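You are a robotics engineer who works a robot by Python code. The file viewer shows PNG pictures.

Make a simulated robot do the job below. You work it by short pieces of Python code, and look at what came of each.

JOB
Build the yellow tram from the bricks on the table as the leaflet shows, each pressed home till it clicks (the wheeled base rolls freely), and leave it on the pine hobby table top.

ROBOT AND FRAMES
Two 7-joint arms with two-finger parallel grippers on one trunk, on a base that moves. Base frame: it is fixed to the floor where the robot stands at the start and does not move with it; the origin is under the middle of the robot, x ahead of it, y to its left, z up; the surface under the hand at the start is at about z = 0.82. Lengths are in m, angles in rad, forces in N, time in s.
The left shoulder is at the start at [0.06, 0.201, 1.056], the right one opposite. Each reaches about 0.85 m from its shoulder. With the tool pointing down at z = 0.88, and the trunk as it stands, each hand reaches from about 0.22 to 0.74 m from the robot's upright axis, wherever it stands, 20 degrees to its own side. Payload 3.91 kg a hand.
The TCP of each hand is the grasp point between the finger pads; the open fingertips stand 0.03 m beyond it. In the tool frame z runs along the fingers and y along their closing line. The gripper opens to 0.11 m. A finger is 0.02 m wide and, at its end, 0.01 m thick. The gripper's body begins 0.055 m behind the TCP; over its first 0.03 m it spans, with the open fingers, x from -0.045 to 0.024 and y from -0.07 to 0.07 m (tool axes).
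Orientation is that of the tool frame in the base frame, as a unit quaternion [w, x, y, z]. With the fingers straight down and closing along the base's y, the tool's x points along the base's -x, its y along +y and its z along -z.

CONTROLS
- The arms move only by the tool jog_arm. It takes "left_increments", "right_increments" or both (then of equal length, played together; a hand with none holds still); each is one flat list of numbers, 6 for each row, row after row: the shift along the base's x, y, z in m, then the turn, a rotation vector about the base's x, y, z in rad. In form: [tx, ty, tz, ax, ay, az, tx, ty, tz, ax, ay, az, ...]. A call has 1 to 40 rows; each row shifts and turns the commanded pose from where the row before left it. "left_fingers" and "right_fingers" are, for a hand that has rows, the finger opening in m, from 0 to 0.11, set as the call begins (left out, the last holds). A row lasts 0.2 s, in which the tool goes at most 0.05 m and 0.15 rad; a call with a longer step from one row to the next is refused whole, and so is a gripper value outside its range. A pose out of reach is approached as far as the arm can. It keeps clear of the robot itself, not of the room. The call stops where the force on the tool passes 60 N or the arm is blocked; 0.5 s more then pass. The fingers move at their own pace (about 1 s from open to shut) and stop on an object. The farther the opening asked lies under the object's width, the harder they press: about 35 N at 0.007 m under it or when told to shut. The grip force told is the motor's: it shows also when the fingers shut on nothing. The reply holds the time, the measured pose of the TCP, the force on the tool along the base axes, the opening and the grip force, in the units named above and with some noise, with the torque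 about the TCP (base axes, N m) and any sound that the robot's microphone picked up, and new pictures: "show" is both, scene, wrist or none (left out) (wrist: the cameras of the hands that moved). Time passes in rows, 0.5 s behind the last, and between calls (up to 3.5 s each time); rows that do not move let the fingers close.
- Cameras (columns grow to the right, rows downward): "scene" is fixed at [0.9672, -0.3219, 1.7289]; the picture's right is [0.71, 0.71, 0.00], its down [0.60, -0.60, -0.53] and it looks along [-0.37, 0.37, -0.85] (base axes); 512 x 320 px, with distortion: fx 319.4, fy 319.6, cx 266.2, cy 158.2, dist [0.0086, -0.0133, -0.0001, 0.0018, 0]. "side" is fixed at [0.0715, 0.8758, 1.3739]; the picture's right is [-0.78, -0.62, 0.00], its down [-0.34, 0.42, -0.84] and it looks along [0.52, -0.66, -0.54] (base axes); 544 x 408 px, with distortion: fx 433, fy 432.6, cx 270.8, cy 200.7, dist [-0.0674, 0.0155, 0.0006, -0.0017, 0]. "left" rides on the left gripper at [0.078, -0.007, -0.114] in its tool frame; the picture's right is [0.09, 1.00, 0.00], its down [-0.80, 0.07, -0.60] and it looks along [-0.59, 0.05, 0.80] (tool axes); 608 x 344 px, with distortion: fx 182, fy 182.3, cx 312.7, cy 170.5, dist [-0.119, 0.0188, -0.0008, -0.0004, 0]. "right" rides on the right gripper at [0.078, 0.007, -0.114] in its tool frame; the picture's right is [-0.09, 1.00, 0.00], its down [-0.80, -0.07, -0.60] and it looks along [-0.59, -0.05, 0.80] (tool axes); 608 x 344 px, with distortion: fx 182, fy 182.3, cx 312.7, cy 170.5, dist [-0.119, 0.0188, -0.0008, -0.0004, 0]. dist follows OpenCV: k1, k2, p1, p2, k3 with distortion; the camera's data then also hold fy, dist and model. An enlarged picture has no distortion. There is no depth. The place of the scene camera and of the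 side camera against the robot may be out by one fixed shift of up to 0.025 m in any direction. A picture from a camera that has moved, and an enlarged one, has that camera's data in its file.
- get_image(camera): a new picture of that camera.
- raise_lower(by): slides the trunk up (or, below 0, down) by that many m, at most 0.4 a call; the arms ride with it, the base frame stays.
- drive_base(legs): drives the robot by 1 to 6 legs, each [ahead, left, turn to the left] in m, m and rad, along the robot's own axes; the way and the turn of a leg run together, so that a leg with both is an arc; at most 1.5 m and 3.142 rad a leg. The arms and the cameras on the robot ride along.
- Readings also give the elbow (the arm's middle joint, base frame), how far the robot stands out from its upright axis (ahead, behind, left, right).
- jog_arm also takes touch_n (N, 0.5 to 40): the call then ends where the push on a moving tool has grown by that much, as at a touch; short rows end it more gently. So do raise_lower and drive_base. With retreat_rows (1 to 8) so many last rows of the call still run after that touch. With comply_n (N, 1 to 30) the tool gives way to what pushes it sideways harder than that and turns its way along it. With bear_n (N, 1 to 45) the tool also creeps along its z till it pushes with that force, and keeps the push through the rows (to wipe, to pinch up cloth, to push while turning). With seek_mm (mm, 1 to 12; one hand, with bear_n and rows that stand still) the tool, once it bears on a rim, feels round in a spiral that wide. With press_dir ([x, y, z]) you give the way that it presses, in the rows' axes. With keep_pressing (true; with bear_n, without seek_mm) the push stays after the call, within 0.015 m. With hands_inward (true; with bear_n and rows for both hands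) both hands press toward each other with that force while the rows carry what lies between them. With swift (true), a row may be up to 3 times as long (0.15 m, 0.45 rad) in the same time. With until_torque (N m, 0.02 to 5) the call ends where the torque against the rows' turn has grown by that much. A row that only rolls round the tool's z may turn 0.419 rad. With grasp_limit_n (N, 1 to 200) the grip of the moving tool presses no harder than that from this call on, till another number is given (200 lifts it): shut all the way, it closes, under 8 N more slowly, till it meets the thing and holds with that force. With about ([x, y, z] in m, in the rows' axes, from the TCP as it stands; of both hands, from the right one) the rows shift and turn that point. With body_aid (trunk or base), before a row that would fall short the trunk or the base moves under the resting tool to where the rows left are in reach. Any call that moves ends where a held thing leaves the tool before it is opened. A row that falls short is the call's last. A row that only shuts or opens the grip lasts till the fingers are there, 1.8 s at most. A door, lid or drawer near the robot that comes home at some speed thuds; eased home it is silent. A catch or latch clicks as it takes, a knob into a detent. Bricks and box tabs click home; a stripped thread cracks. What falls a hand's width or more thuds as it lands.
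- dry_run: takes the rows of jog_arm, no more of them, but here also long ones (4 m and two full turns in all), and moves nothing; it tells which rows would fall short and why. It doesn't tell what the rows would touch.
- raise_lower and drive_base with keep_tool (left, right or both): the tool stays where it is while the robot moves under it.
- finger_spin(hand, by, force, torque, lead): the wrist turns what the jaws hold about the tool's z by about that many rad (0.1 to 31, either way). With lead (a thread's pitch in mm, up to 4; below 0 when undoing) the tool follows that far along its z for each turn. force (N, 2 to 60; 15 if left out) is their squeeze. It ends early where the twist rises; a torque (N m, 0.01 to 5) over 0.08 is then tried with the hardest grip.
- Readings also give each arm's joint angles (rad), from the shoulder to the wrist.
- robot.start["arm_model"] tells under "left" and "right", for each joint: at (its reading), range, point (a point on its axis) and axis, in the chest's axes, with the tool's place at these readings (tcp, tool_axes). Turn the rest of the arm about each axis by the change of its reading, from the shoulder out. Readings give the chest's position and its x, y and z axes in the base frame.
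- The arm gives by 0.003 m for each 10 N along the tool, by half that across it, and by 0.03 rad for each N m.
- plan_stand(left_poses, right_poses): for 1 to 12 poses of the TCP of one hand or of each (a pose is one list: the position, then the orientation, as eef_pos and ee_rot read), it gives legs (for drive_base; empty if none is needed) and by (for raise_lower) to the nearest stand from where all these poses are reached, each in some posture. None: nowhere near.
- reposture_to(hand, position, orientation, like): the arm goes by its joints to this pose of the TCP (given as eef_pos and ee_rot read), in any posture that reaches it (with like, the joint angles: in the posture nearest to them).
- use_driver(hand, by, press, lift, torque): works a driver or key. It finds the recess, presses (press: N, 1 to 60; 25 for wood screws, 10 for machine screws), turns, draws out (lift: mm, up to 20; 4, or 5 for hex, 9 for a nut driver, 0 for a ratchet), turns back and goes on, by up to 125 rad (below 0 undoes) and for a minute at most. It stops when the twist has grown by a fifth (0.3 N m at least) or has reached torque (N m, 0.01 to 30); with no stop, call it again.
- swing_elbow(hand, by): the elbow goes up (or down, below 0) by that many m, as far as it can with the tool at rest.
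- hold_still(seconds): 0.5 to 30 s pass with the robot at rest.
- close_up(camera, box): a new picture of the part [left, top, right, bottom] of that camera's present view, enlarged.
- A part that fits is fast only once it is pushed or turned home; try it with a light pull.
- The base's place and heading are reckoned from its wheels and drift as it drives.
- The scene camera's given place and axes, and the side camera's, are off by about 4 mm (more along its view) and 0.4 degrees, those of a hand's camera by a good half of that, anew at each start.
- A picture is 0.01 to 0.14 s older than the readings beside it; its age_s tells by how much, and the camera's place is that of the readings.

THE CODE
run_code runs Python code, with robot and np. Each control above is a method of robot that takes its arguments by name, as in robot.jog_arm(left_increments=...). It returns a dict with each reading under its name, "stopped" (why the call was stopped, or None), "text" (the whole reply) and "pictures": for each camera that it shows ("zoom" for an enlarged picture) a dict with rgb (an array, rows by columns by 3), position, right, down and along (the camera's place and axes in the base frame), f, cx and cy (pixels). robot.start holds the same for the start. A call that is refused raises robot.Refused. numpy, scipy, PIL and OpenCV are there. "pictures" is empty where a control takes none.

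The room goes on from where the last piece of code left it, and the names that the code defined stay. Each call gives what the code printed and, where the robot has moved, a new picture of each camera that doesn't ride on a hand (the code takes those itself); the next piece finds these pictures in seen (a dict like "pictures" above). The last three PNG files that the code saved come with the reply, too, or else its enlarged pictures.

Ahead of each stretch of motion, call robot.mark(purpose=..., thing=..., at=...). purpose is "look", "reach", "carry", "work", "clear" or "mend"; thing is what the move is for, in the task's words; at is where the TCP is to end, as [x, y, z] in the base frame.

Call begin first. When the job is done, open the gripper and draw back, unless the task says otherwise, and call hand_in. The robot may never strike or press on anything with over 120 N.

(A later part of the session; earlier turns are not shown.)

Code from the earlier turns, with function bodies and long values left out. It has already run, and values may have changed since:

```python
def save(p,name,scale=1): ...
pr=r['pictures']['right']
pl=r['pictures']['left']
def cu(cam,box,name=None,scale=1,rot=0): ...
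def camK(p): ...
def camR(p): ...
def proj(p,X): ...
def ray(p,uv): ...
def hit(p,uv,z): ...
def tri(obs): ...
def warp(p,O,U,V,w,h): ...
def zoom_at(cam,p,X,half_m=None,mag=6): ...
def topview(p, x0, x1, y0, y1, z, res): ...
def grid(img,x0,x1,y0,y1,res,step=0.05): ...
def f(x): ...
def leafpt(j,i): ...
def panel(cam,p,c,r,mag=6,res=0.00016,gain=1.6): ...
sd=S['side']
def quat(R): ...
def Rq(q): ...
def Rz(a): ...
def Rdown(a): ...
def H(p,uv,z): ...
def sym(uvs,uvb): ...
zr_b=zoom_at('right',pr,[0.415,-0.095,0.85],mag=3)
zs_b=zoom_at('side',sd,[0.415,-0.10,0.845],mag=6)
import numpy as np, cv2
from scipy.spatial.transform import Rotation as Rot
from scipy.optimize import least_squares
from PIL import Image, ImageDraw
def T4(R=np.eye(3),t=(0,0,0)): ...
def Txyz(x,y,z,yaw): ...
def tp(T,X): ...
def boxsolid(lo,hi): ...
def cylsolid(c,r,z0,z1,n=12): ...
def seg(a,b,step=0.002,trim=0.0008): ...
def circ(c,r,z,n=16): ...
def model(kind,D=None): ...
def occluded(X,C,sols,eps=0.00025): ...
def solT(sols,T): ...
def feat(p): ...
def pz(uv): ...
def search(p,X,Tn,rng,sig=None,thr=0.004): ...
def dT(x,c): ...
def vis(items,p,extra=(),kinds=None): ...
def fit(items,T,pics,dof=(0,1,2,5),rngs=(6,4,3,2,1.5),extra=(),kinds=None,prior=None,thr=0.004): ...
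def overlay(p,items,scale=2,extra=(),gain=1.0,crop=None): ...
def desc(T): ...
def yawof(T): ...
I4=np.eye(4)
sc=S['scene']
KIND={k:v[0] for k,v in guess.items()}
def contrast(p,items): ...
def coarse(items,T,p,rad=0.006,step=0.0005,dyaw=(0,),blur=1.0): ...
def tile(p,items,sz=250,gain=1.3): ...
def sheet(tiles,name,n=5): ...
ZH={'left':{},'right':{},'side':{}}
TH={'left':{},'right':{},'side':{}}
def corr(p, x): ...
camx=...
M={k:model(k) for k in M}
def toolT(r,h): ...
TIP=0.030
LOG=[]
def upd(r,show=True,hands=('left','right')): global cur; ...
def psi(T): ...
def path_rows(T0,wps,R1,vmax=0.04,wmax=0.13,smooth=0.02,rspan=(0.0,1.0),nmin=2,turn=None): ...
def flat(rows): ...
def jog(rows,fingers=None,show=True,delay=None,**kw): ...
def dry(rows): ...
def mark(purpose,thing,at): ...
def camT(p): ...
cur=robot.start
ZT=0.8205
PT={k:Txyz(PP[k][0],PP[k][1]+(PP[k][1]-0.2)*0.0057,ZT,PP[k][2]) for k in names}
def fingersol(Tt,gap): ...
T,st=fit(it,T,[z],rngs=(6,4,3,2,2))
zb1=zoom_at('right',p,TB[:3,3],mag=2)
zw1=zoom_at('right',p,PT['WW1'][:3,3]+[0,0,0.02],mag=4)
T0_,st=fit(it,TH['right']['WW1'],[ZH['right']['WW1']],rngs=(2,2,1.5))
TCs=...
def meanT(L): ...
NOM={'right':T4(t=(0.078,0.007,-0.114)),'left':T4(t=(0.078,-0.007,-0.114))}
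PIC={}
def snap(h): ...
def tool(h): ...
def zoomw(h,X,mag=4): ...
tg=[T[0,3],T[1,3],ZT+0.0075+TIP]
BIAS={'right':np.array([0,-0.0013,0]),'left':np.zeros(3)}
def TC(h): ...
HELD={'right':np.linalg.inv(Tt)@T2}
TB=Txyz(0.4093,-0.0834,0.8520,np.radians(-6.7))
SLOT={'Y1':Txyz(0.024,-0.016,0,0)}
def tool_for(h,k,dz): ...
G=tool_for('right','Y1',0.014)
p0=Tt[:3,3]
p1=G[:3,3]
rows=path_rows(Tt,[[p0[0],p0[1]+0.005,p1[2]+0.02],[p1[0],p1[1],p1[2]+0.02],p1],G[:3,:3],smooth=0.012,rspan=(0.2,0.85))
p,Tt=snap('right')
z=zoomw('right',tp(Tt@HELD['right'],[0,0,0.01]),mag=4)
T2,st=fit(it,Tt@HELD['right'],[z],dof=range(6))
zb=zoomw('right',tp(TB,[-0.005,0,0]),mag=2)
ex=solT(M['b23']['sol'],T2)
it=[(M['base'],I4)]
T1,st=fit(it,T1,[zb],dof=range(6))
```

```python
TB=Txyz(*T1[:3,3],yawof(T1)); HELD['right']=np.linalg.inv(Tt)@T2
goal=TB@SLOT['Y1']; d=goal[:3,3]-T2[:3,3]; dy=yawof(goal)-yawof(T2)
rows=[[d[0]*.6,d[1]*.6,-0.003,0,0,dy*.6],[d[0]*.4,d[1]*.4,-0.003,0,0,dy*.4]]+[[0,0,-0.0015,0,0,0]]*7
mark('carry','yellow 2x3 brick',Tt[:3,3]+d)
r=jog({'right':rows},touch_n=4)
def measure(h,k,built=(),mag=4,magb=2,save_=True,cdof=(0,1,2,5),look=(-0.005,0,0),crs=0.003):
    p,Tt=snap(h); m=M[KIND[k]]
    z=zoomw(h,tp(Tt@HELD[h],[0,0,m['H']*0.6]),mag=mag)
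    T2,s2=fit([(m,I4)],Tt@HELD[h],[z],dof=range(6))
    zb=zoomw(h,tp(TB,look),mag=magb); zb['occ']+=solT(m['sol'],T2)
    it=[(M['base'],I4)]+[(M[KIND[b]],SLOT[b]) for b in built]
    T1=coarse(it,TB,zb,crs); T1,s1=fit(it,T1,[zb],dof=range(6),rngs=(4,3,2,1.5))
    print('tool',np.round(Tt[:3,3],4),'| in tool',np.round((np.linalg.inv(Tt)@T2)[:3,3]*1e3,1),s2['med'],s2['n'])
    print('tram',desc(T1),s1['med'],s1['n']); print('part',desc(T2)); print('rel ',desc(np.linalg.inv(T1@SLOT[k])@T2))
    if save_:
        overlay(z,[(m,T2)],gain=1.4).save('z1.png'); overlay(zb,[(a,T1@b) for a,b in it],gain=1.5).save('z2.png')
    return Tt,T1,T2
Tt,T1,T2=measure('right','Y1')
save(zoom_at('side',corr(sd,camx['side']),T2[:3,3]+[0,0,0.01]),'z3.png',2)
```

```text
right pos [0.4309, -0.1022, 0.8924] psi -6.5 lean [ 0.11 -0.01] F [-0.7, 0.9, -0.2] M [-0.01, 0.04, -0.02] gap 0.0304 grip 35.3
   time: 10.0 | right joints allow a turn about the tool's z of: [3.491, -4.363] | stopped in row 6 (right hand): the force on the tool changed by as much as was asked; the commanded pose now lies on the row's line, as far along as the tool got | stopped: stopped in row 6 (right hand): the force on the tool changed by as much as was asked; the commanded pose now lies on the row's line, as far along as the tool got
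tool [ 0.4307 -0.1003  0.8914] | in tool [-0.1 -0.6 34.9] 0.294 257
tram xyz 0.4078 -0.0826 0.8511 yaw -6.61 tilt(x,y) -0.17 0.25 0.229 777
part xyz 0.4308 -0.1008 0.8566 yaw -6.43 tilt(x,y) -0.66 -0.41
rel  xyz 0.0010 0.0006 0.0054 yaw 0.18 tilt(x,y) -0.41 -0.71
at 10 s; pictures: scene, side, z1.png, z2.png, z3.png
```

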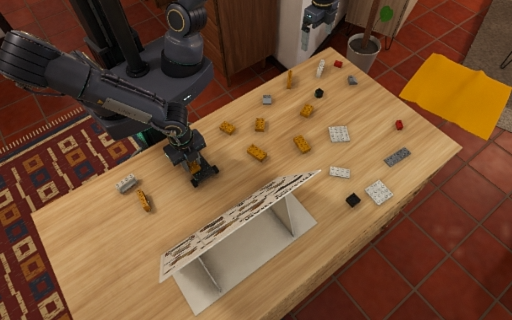

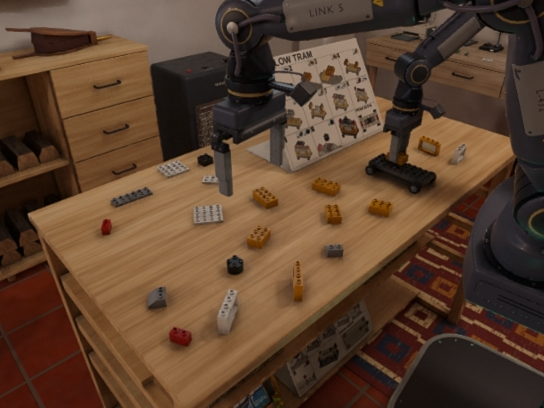

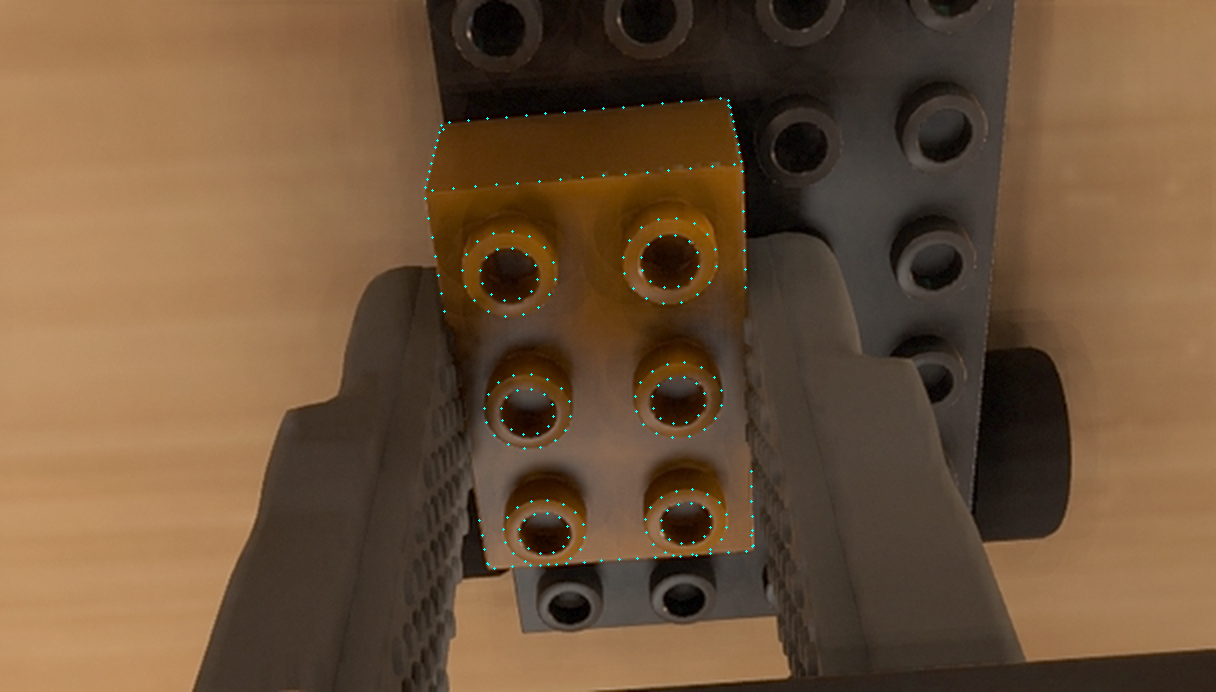

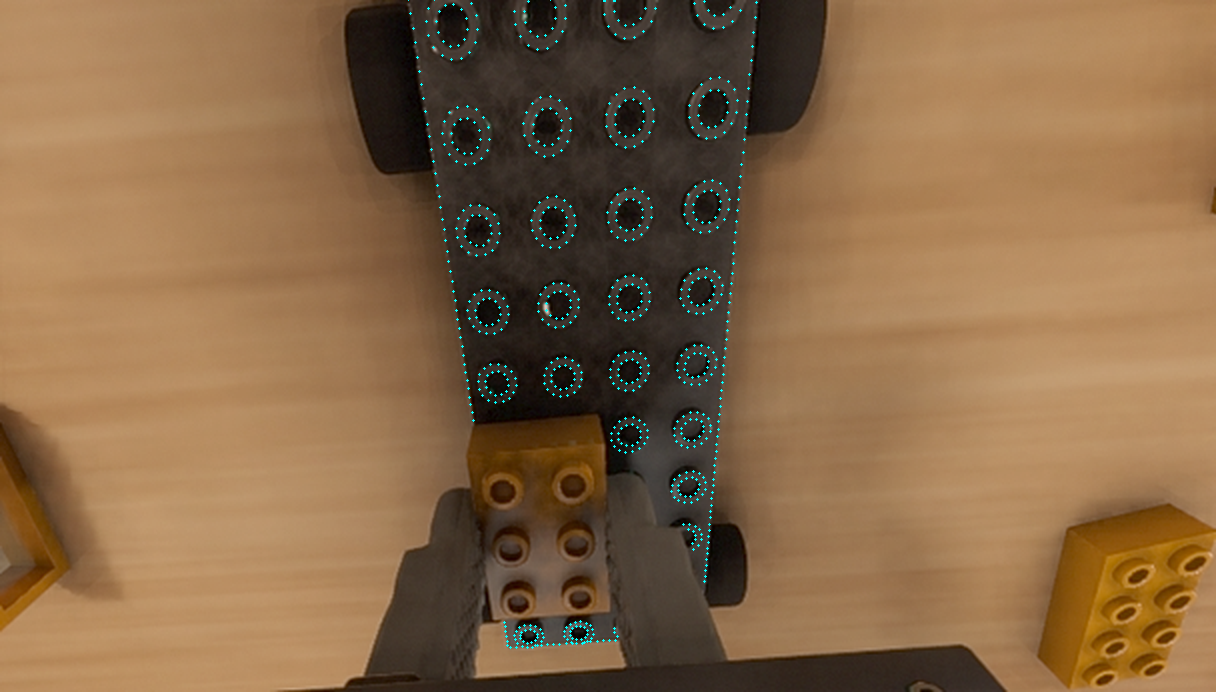

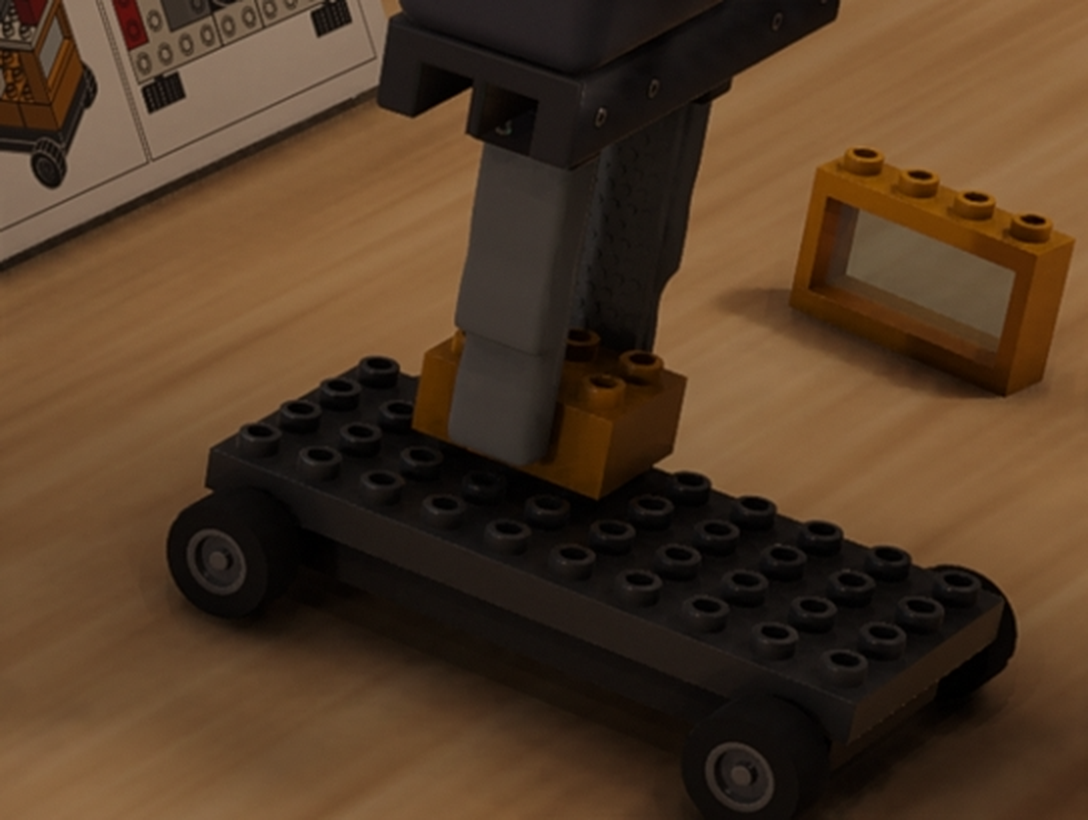

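```python
goal=T1@SLOT['Y1']; d=goal[:3,3]-T2[:3,3]
mark('work','yellow 2x3 brick',Tt[:3,3]+d)
rows=[[d[0],d[1],0,0,0,0]]+[[0,0,-0.0015,0,0,0]]*9
r=jog({'right':rows},touch_n=25)
Tt,T1,T2=measure('right','Y1')
save(zoom_at('side',corr(sd,camx['side']),T2[:3,3]+[0,0,0.01]),'z3.png',2)
```

```text
right pos [0.4298, -0.102, 0.8914] psi -6.5 lean [-0.24 -0.1 ] F [0.3, 0.0, 1.8] M [0.05, -0.03, 0.03] gap 0.0304 grip 35.3
   time: 12.2 | right joints allow a turn about the tool's z of: [3.491, -4.363] | stopped in row 9 (right hand): the force on the tool changed by as much as was asked; the commanded pose now lies on the row's line, as far along as the tool got | stopped: stopped in row 9 (right hand): the force on the tool changed by as much as was asked; the commanded pose now lies on the row's line, as far along as the tool got
tool [ 0.4297 -0.102   0.8917] | in tool [ 0.  -0.5 35. ] 0.297 264
tram xyz 0.4061 -0.0834 0.8518 yaw -6.68 tilt(x,y) -0.16 0.30 0.221 767
part xyz 0.4295 -0.1026 0.8568 yaw -6.36 tilt(x,y) -0.03 -0.29
rel  xyz 0.0015 -0.0004 0.0048 yaw 0.32 tilt(x,y) 0.19 -0.57
at 12 s; pictures: scene, side, z1.png, z2.png, z3.png
```

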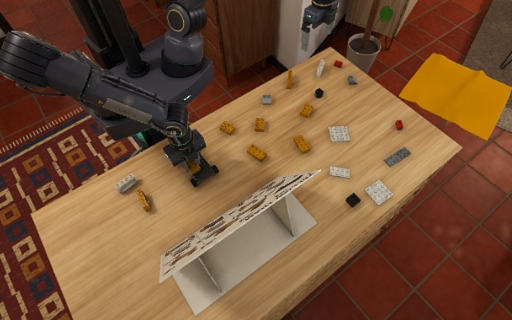

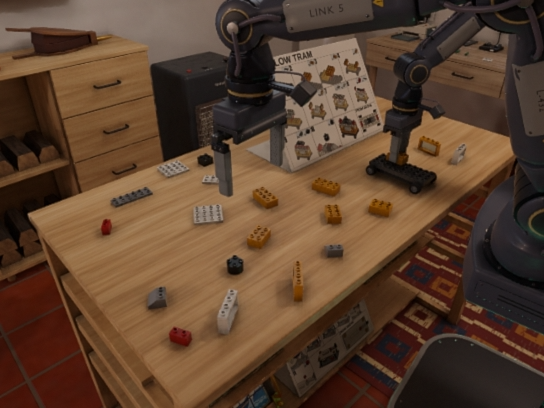

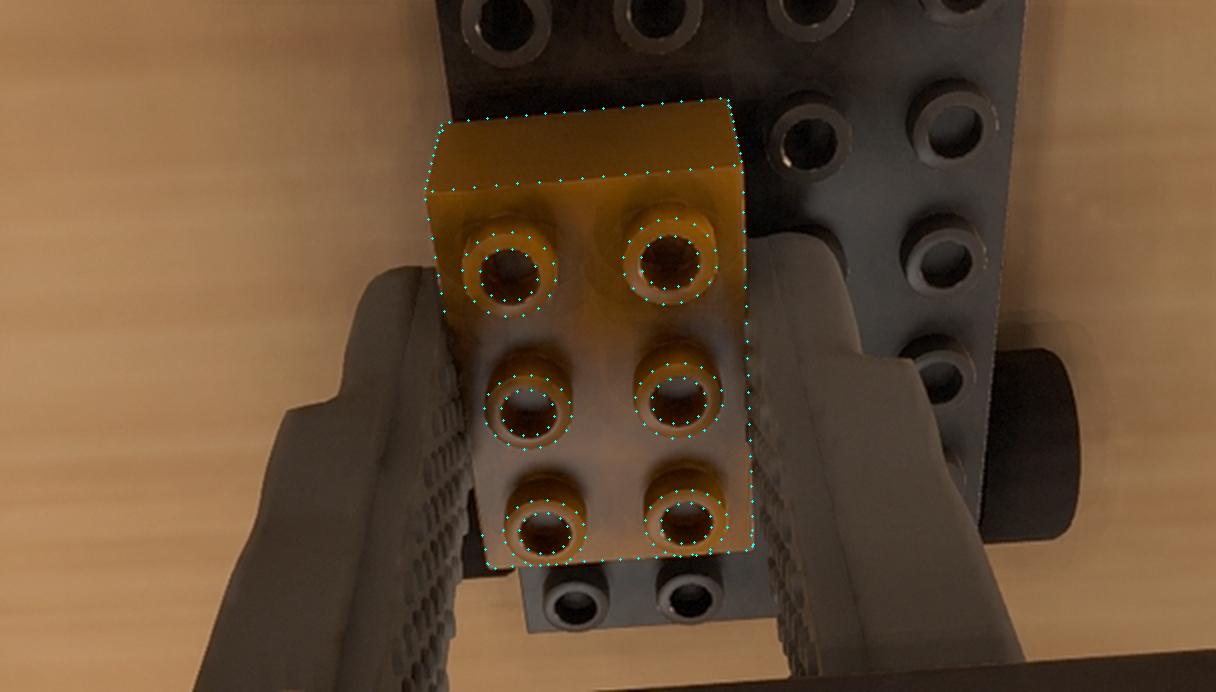

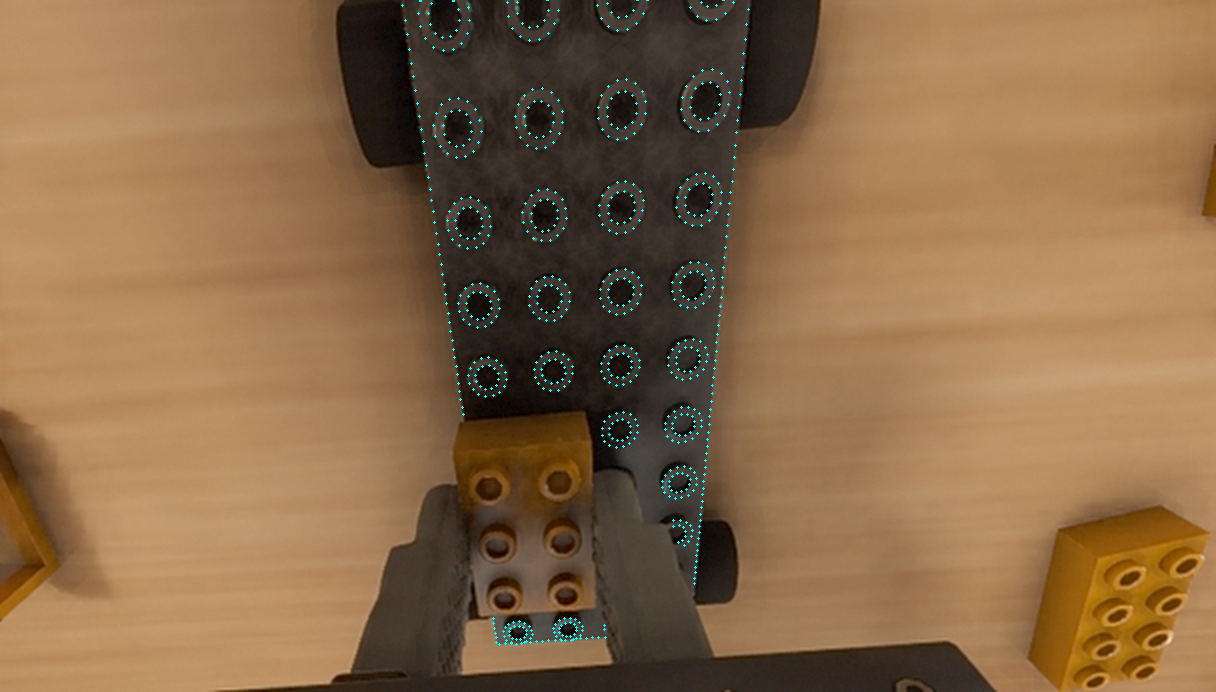

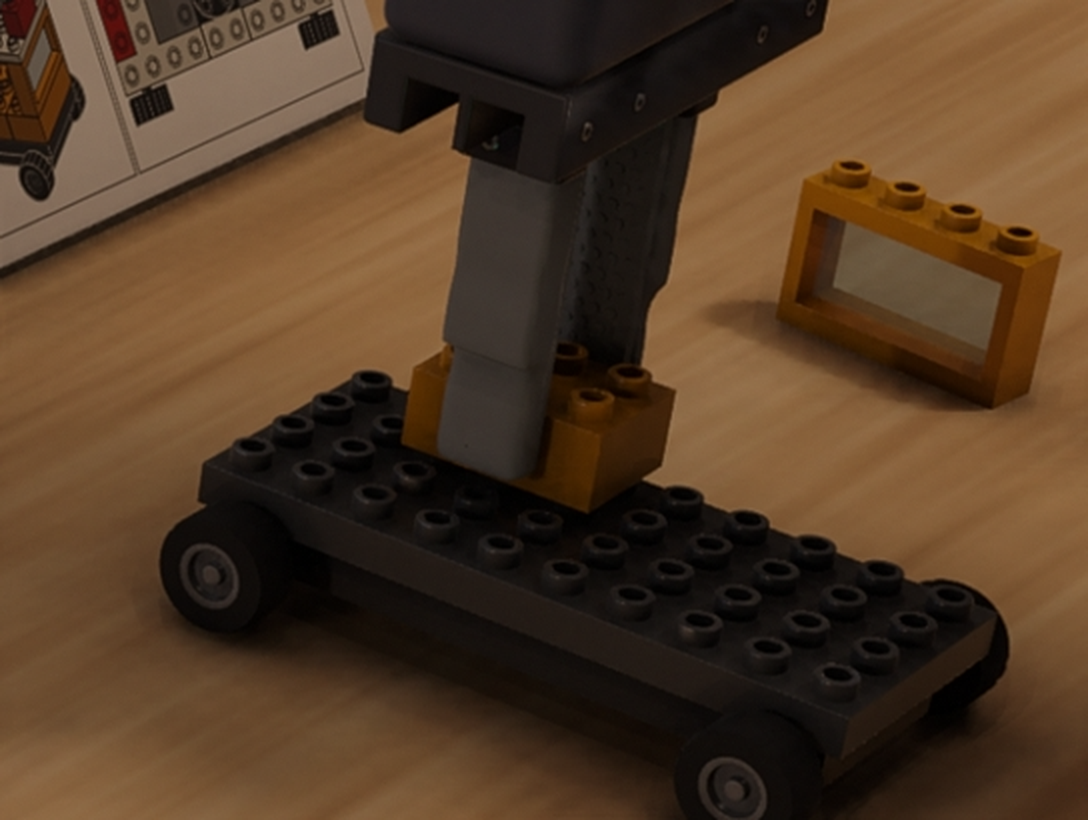

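```python
def fixedzoom(cam,X,mag=6):
    p0={'side':sd,'scene':sc}[cam]; z=corr(zoom_at(cam,corr(p0,camx[cam]),X,mag=mag),camx[cam])
    z['occ']=[s for h in('left','right') for s in fingersol(toolT(cur,h),cur[h+'_finger_gap'])]; return z
def crosscheck(k,T1,T2,built=(),cams_=('side','scene')):
    ims=[]
    for cam in cams_:
        z=fixedzoom(cam,T2[:3,3]); m=M[KIND[k]]; occ0=list(z['occ'])
        it=[(M['base'],I4)]+[(M[KIND[b]],SLOT[b]) for b in built]
        z['occ']=occ0+solT(m['sol'],T2)
        A=coarse(it,T1,z,0.005); A,s1=fit(it,A,[z],dof=(0,1,5),rngs=(2,2,1.5))
        z['occ']=occ0+[s for a,b in it for s in solT(a['sol'],A@b)]
        B0=A@np.linalg.inv(T1)@T2
        B,s2=fit([(m,I4)],B0,[z],dof=(0,1,5),rngs=(3,2,1.5))
        print(cam,'rel',desc(np.linalg.inv(A@SLOT[k])@B),s1['med'],s2['med'],s2['n'])
        z['occ']=occ0; ims.append(np.array(overlay(z,[(a,A@b) for a,b in it]+[(m,B)],gain=1.5)))
    return ims
ims=crosscheck('Y1',T1,T2)
for i,im in enumerate(ims): Image.fromarray(im).save('z%d.png'%(i+1))
```

```text
side rel xyz 0.0011 0.0009 0.0048 yaw 0.68 tilt(x,y) 0.19 -0.57 0.376 0.244 151
scene rel xyz 0.0021 -0.0003 0.0048 yaw -0.02 tilt(x,y) 0.19 -0.57 0.21 0.164 124
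at 12 s; pictures: z1.png, z2.png
```

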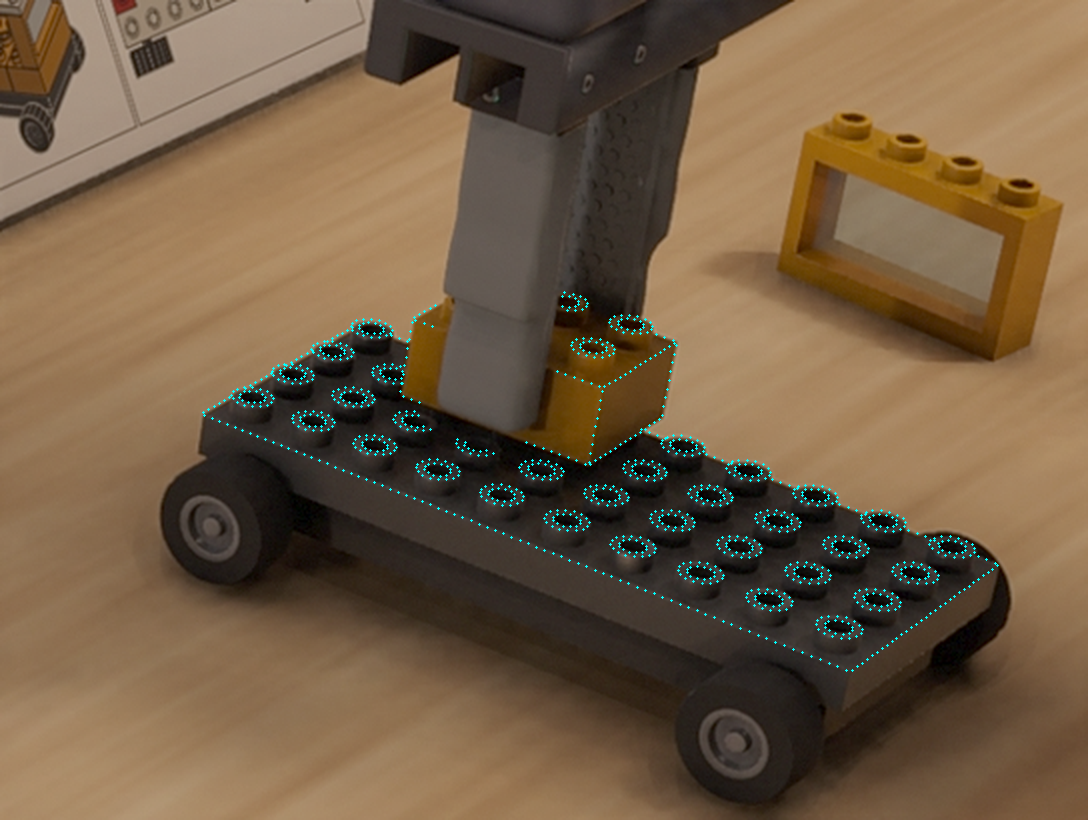

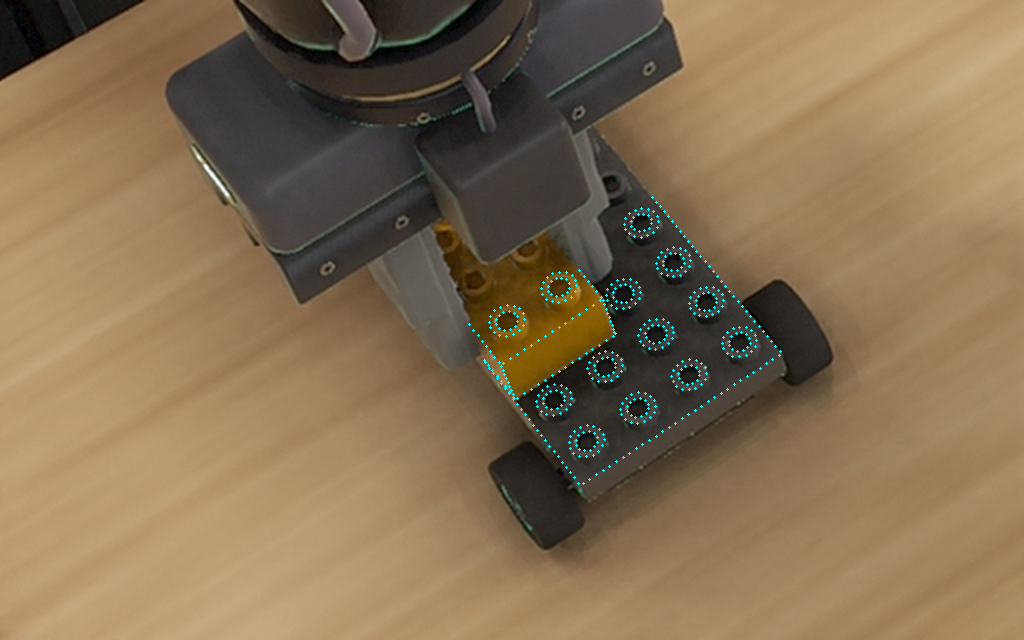

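```python
src4=r'''
def match(items,p,rng,extra=()):
    X,Tn,K=vis(items,p,p.get('occ',[])+list(extra))
    if len(X)==0: return None
    q,n,w,ok=search(p,X,Tn,rng); return X[ok],q[ok],n[ok],w[ok]
def jointrel(k,built,views,Rel,rngs=(2.5,2,1.5),tiltsd=None):
    """views: list of (pics, tram pose, weight). Rel: part pose in tram frame"""
    m=M[KIND[k]]; it=[(M['base'],I4)]+[(M[KIND[b]],SLOT[b]) for b in built]; As=[v[1] for v in views]
    for rng in rngs:
        data=[]
        for j,(pics,_,wt) in enumerate(views):
            A=As[j]; tr=[(a,A@b) for a,b in it]; trs=[s for a,b in tr for s in solT(a['sol'],b)]
            for p,what in pics:
                if 't' in what:
                    o=match(tr,p,rng,solT(m['sol'],A@Rel))
                    if o is not None: data.append((j,0,p,tp(np.linalg.inv(A),o[0]),o[1],o[2],o[3]*wt))
                if 'p' in what:
                    o=match([(m,A@Rel)],p,rng,trs)
                    if o is not None: data.append((j,1,p,tp(np.linalg.inv(A@Rel),o[0]),o[1],o[2],o[3]*wt))
        S_=np.array([1e-3]*3+[1e-2]*3)
        def un(y): return dT(y[:6]*S_,Rel[:3,3])@Rel,[dT(y[6+6*j:12+6*j]*S_,A[:3,3])@A for j,A in enumerate(As)]
        def res(y):
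            R_,A_=un(y); r=[w*((proj(p,tp(A_[j]@R_ if isp else A_[j],X))-q)*n).sum(1) for j,isp,p,X,q,n,w in data]
            return np.concatenate(r+[y*0.02]+[A[:2,2]*100*2 for A in A_])
        s=least_squares(res,np.zeros(6+6*len(As)),loss='cauchy',f_scale=0.45)
        Rel,As=un(s.x)
    return Rel,As,[(d[0],d[1],len(d[3])) for d in data]
def measure(h,k,built=(),mag=4,magb=2,look=(-0.005,0,0),crs=0.003,fixed=('side','scene'),pics=True):
    global TB
    p,Tt=snap(h); m=M[KIND[k]]
    z=zoomw(h,tp(Tt@HELD[h],[0,0,m['H']*0.6]),mag=mag)
    T2,s2=fit([(m,I4)],Tt@HELD[h],[z],dof=range(6))
    zb=zoomw(h,tp(TB,look),mag=magb); occ=list(zb['occ']); zb['occ']=occ+solT(m['sol'],T2)
    it=[(M['base'],I4)]+[(M[KIND[b]],SLOT[b]) for b in built]
    T1=coarse(it,TB,zb,crs); T1,s1=fit(it,T1,[zb],dof=range(6),rngs=(4,3,2,1.5)); zb['occ']=occ
    Rel=np.linalg.inv(T1)@T2
    print('tool',np.round(Tt[:3,3],4),'| in tool',np.round((np.linalg.inv(Tt)@T2)[:3,3]*1e3,1),s2['med'],s2['n'],'| tram',desc(T1),s1['med'],s1['n'])
    print('rel hand ',desc(np.linalg.inv(SLOT[k])@Rel))
    views=[([(z,'p'),(zb,'t')],T1,1.0)]
    for cam in fixed:
        zf=fixedzoom(cam,T2[:3,3]); o=list(zf['occ']); zf['occ']=o+solT(m['sol'],T2)
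        A=coarse(it,T1,zf,0.004); A,_=fit(it,A,[zf],dof=(0,1,5),rngs=(2,2)); zf['occ']=o; views.append(([(zf,'tp')],A,1.0))
    Rel,As,cnt=jointrel(k,built,views,Rel)
    print('rel joint',desc(np.linalg.inv(SLOT[k])@Rel),cnt)
    for cam,A in zip(fixed,As[1:]): print('  ',cam,desc(A))
    if pics:
        overlay(z,[(m,As[0]@Rel)],gain=1.4).save('z1.png'); overlay(zb,[(a,As[0]@b) for a,b in it],gain=1.5).save('z2.png')
        if fixed:
            ims=[np.array(overlay(v[0][0][0],[(a,A@b) for a,b in it]+[(m,A@Rel)],scale=2,gain=1.5))[:640,150:850] for v,A in zip(views[1:],As[1:])]
            Image.fromarray(np.hstack(ims)).save('z3.png')
    T1=As[0]; TB=Txyz(*T1[:3,3],yawof(T1)); HELD[h]=np.linalg.inv(Tt)@T1@Rel
    return Tt,T1,np.linalg.inv(SLOT[k])@Rel
def err(k,E):
    """correction (base axes) and yaw for a relative pose E"""
    R=(TB@SLOT[k])[:3,:3]; return -R@E[:3,3],-yawof(E)
'''
exec(src4); open('bricks_part4.py','w').write(src4)
A,_=fit([(M['base'],I4)],coarse([(M['base'],I4)],TB,corr(zs_b,camx['side']),0.005),[corr(zs_b,camx['side'])],dof=(0,1,5),rngs=(2,2)); print('start side',desc(A))
Tt,T1,E=measure('right','Y1',pics=False)
d,dy=err('Y1',E)
mark('mend','yellow 2x3 brick',Tt[:3,3]+[d[0],d[1],0.002])
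r=jog({'right':[[0,0,0.0025,0,0,0],[d[0],d[1],0,0,0,dy]]})
Tt,T1,E=measure('right','Y1')
```

```text
start side xyz 0.4089 -0.0856 0.8521 yaw -6.86 tilt(x,y) 0.00 0.00
tool [ 0.4298 -0.1018  0.8917] | in tool [ 0.  -0.8 34.9] 0.297 264 | tram xyz 0.4061 -0.0834 0.8517 yaw -6.67 tilt(x,y) -0.15 0.29 0.227 768
rel hand  xyz 0.0015 -0.0004 0.0048 yaw 0.31 tilt(x,y) 0.21 -0.53
rel joint xyz 0.0017 -0.0004 0.0044 yaw 0.26 tilt(x,y) 0.21 -0.30 [(0, 1, 257), (0, 0, 761), (1, 0, 1008), (1, 1, 139), (2, 0, 384), (2, 1, 119)]
   side xyz 0.4084 -0.0883 0.8506 yaw -6.71 tilt(x,y) -0.04 -0.08
   scene xyz 0.4021 -0.0799 0.8476 yaw -6.71 tilt(x,y) -0.17 0.02
right pos [0.4285, -0.1018, 0.8966] psi -7.1 lean [0.01 0.11] F [0.6, 0.8, 0.3] M [0.0, 0.04, -0.02] gap 0.0304 grip 35.0
   time: 13.1 | right joints allow a turn about the tool's z of: [3.491, -4.363] | stopped: None
tool [ 0.4296 -0.1005  0.8955] | in tool [ 0.  -0.9 34.9] 0.295 264 | tram xyz 0.4077 -0.0829 0.8523 yaw -6.68 tilt(x,y) -0.10 0.40 0.241 813
rel hand  xyz -0.0002 0.0002 0.0081 yaw -0.26 tilt(x,y) 0.00 -0.90
rel joint xyz -0.0000 0.0001 0.0078 yaw -0.36 tilt(x,y) 0.13 -0.57 [(0, 1, 260), (0, 0, 806), (1, 0, 1050), (1, 1, 144), (2, 0, 389), (2, 1, 123)]
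   side xyz 0.4080 -0.0878 0.8508 yaw -6.73 tilt(x,y) -0.02 -0.08
   scene xyz 0.4021 -0.0800 0.8481 yaw -6.64 tilt(x,y) -0.17 -0.02
at 13 s; pictures: scene, side, z1.png, z2.png, z3.png
```

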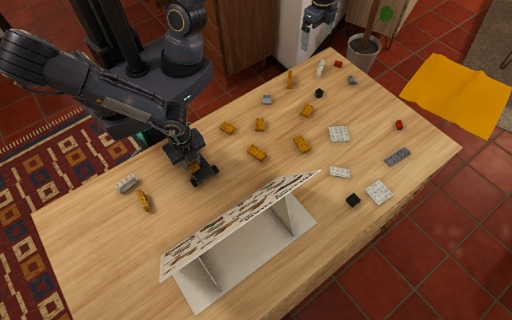

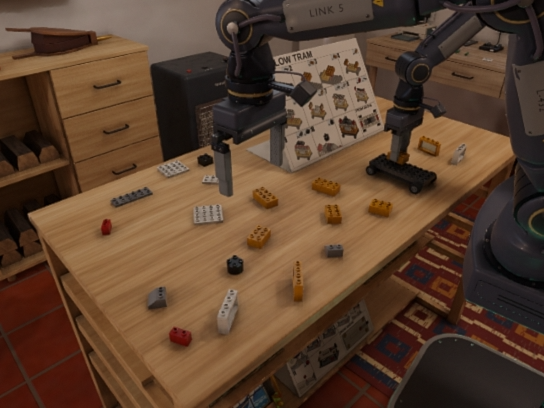

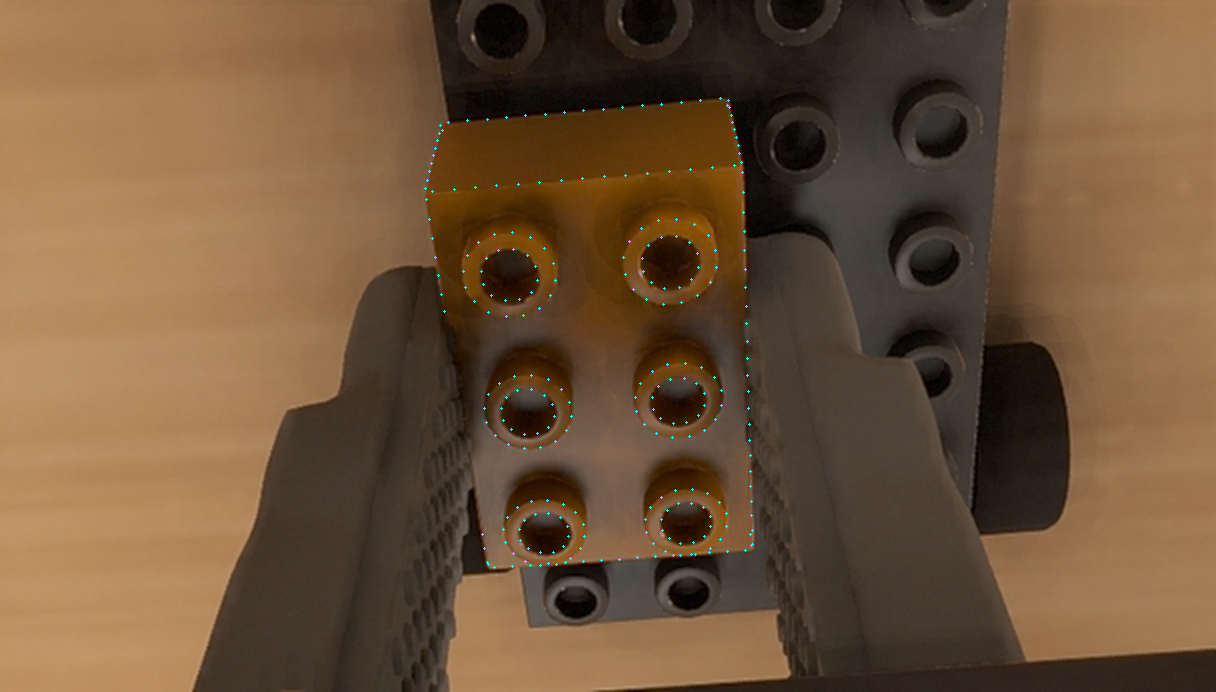

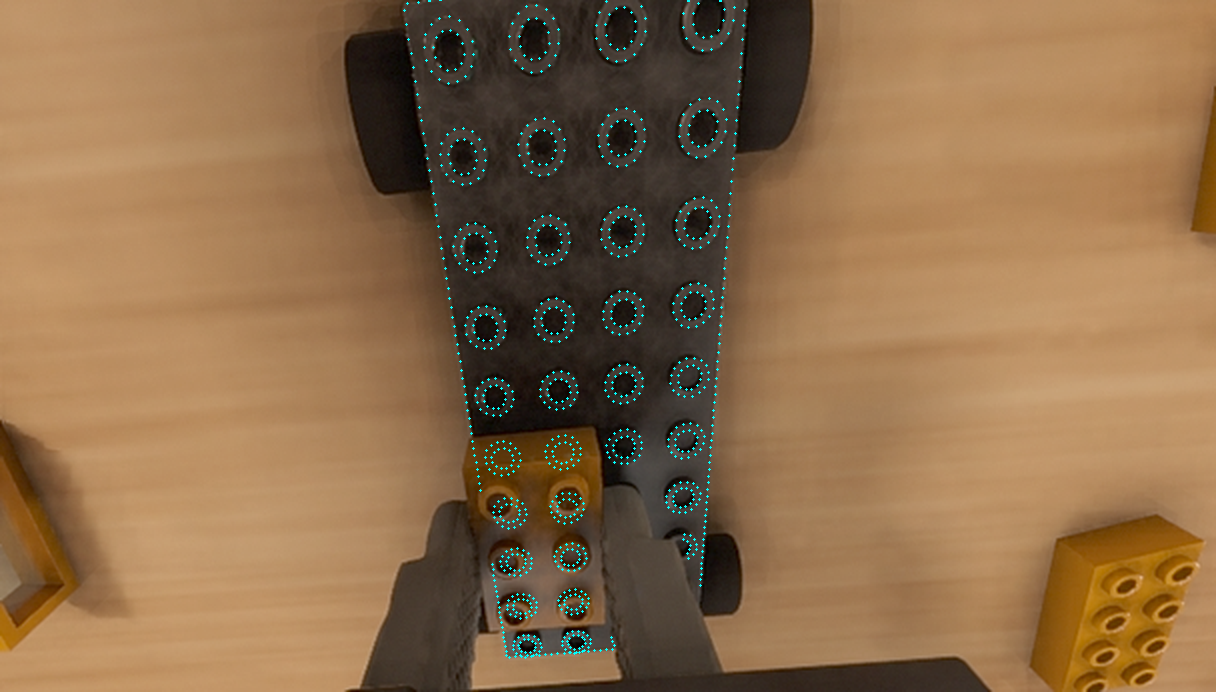

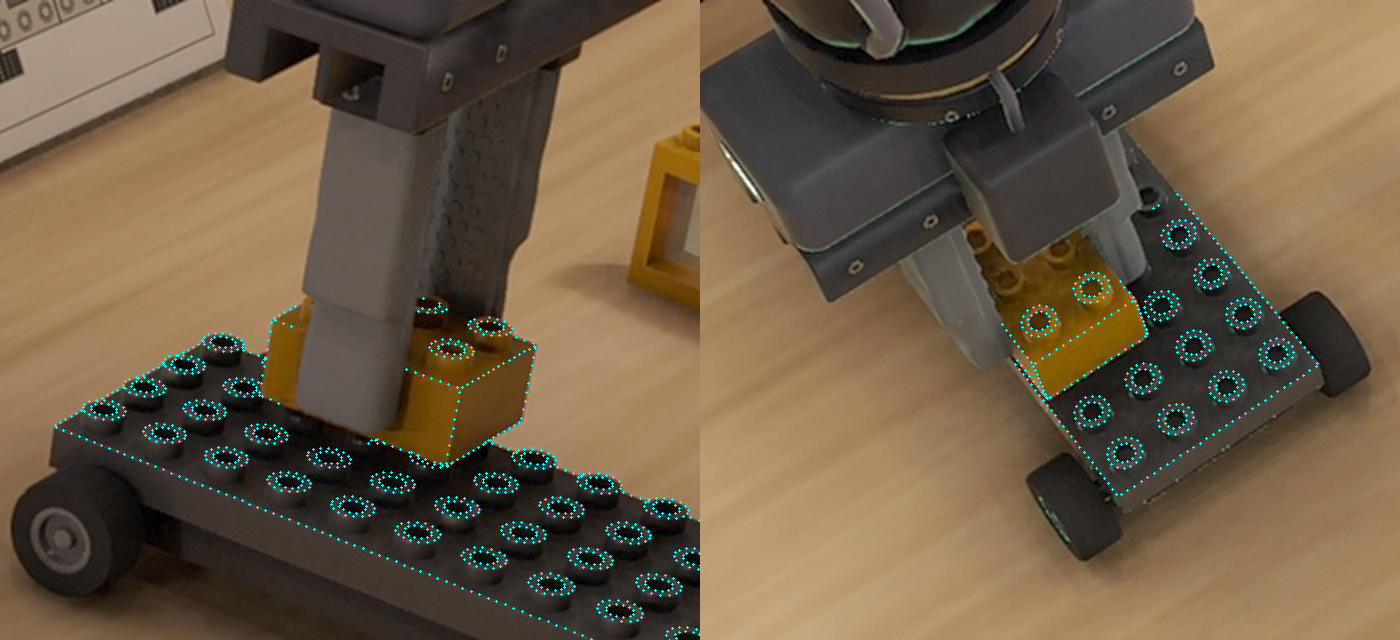

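```python
mark('work','yellow 2x3 brick',Tt[:3,3]+[0,0,-E[2,3]])
r=jog({'right':[[0,0,-0.002,0,0,0]]*11},touch_n=28)
Tt,T1,E=measure('right','Y1')
```

```text
right pos [0.4292, -0.1015, 0.8875] psi -7.1 lean [0.12 0.11] F [0.5, 0.7, 1.6] M [-0.03, -0.09, 0.01] gap 0.0304 grip 34.6
   time: 15.7 | right joints allow a turn about the tool's z of: [3.491, -4.363] | heard: click | stopped in row 11 (right hand): the force on the tool changed by as much as was asked; the commanded pose now lies on the row's line, as far along as the tool got | stopped: stopped in row 11 (right hand): the force on the tool changed by as much as was asked; the commanded pose now lies on the row's line, as far along as the tool got
tool [ 0.4298 -0.1007  0.888 ] | in tool [-0.2 -0.9 35.2] 0.289 266 | tram xyz 0.4081 -0.0832 0.8520 yaw -6.65 tilt(x,y) -0.26 0.39 0.219 738
rel hand  xyz -0.0001 0.0002 0.0006 yaw -0.19 tilt(x,y) -0.00 -0.72
rel joint xyz -0.0000 0.0001 0.0003 yaw -0.18 tilt(x,y) 0.10 -0.56 [(0, 1, 260), (0, 0, 733), (1, 0, 995), (1, 1, 131), (2, 0, 390), (2, 1, 125)]
   side xyz 0.4096 -0.0883 0.8507 yaw -6.79 tilt(x,y) -0.04 -0.08
   scene xyz 0.4037 -0.0802 0.8483 yaw -6.81 tilt(x,y) -0.19 0.18
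at 16 s; pictures: scene, side, z1.png, z2.png, z3.png
```

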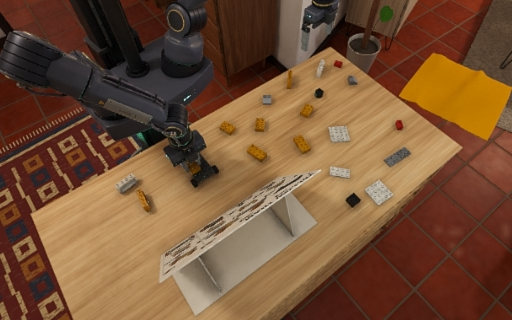

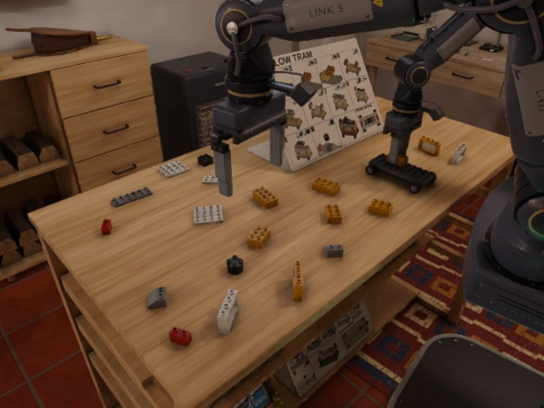

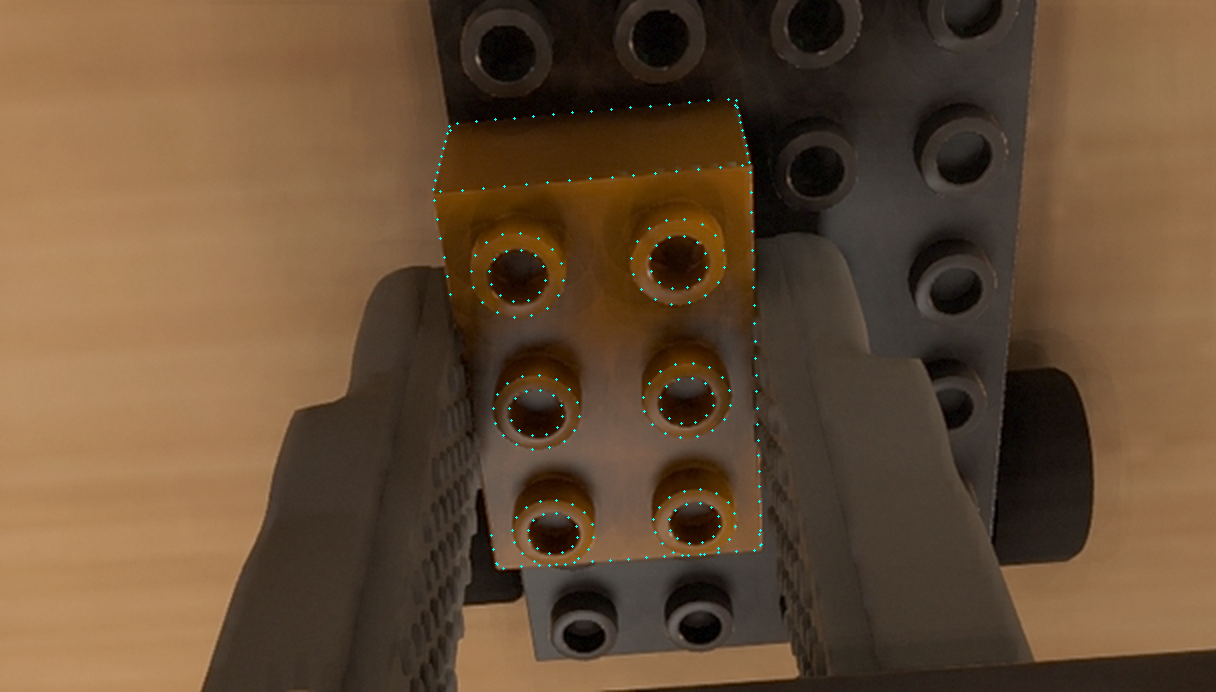

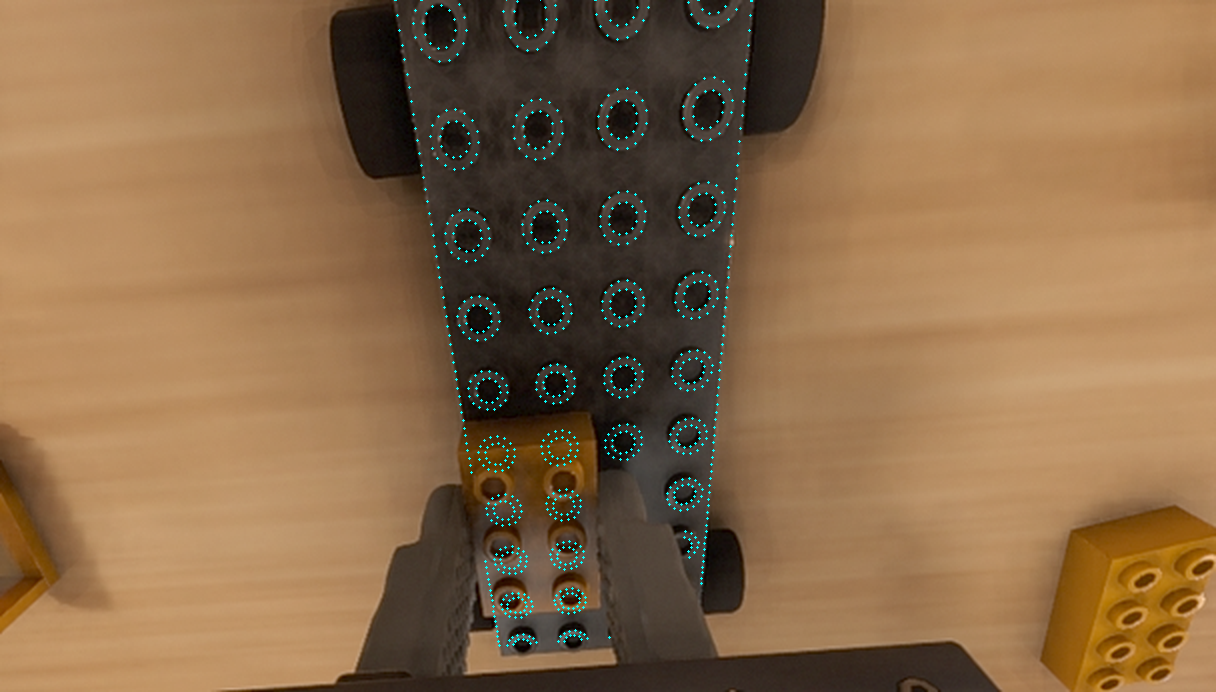

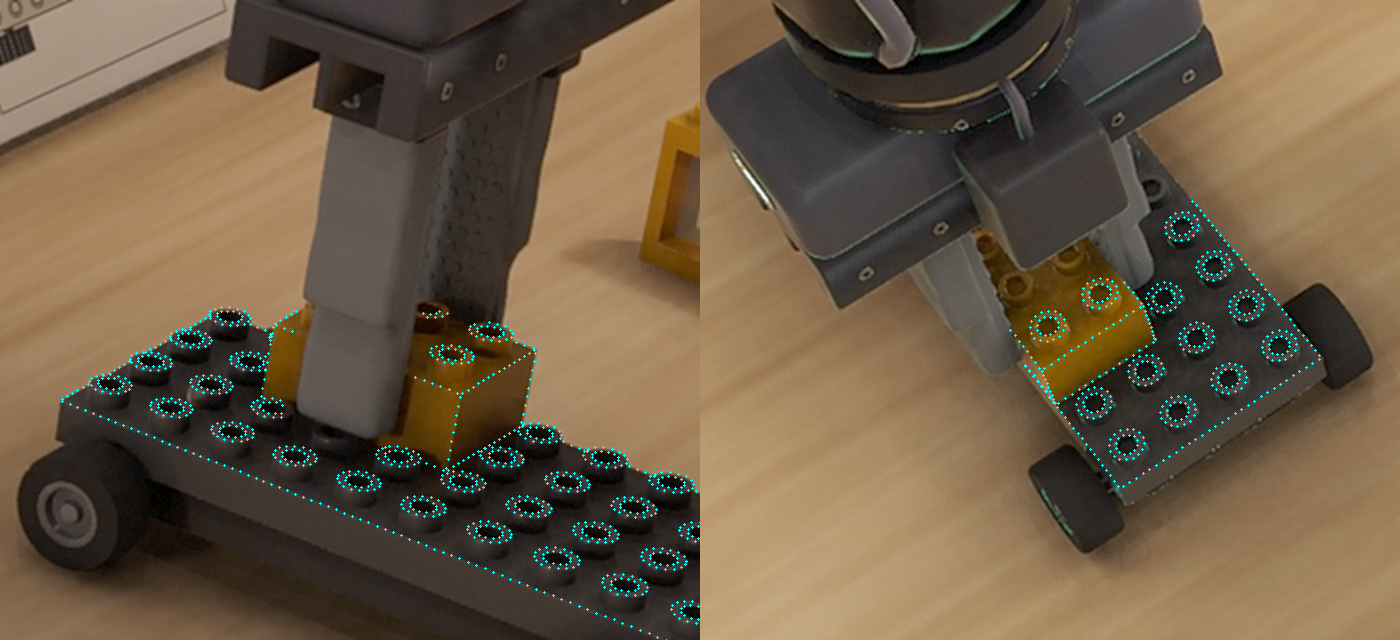

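```python
mark('work','yellow 2x3 brick',Tt[:3,3]+[0,0,0.003])
r=jog({'right':[[0,0,0.0015,0,0,0]]*2+[[0]*6]*2})
Tt,T1,E=measure('right','Y1',pics=False)
```

```text
right pos [0.4292, -0.1033, 0.8895] psi -7.1 lean [0.01 0.11] F [0.1, 0.2, -0.9] M [-0.02, -0.01, -0.01] gap 0.0304 grip 35.3
   time: 16.6 | right joints allow a turn about the tool's z of: [3.491, -4.363] | stopped: None
tool [ 0.4297 -0.1023  0.8903] | in tool [-0.2 -1.  35. ] 0.291 261 | tram xyz 0.4079 -0.0847 0.8545 yaw -6.71 tilt(x,y) -0.08 0.42 0.216 748
rel hand  xyz -0.0002 0.0002 0.0007 yaw -0.21 tilt(x,y) -0.08 -0.70
rel joint xyz -0.0000 0.0002 0.0003 yaw -0.22 tilt(x,y) 0.05 -0.49 [(0, 1, 255), (0, 0, 742), (1, 0, 992), (1, 1, 136), (2, 0, 381), (2, 1, 124)]
   side xyz 0.4084 -0.0886 0.8527 yaw -6.73 tilt(x,y) 0.04 -0.09
   scene xyz 0.4025 -0.0807 0.8500 yaw -6.74 tilt(x,y) -0.11 0.06
at 17 s; pictures: scene, side, 181_zoom.png, 182_zoom.png, 183_zoom.png
```

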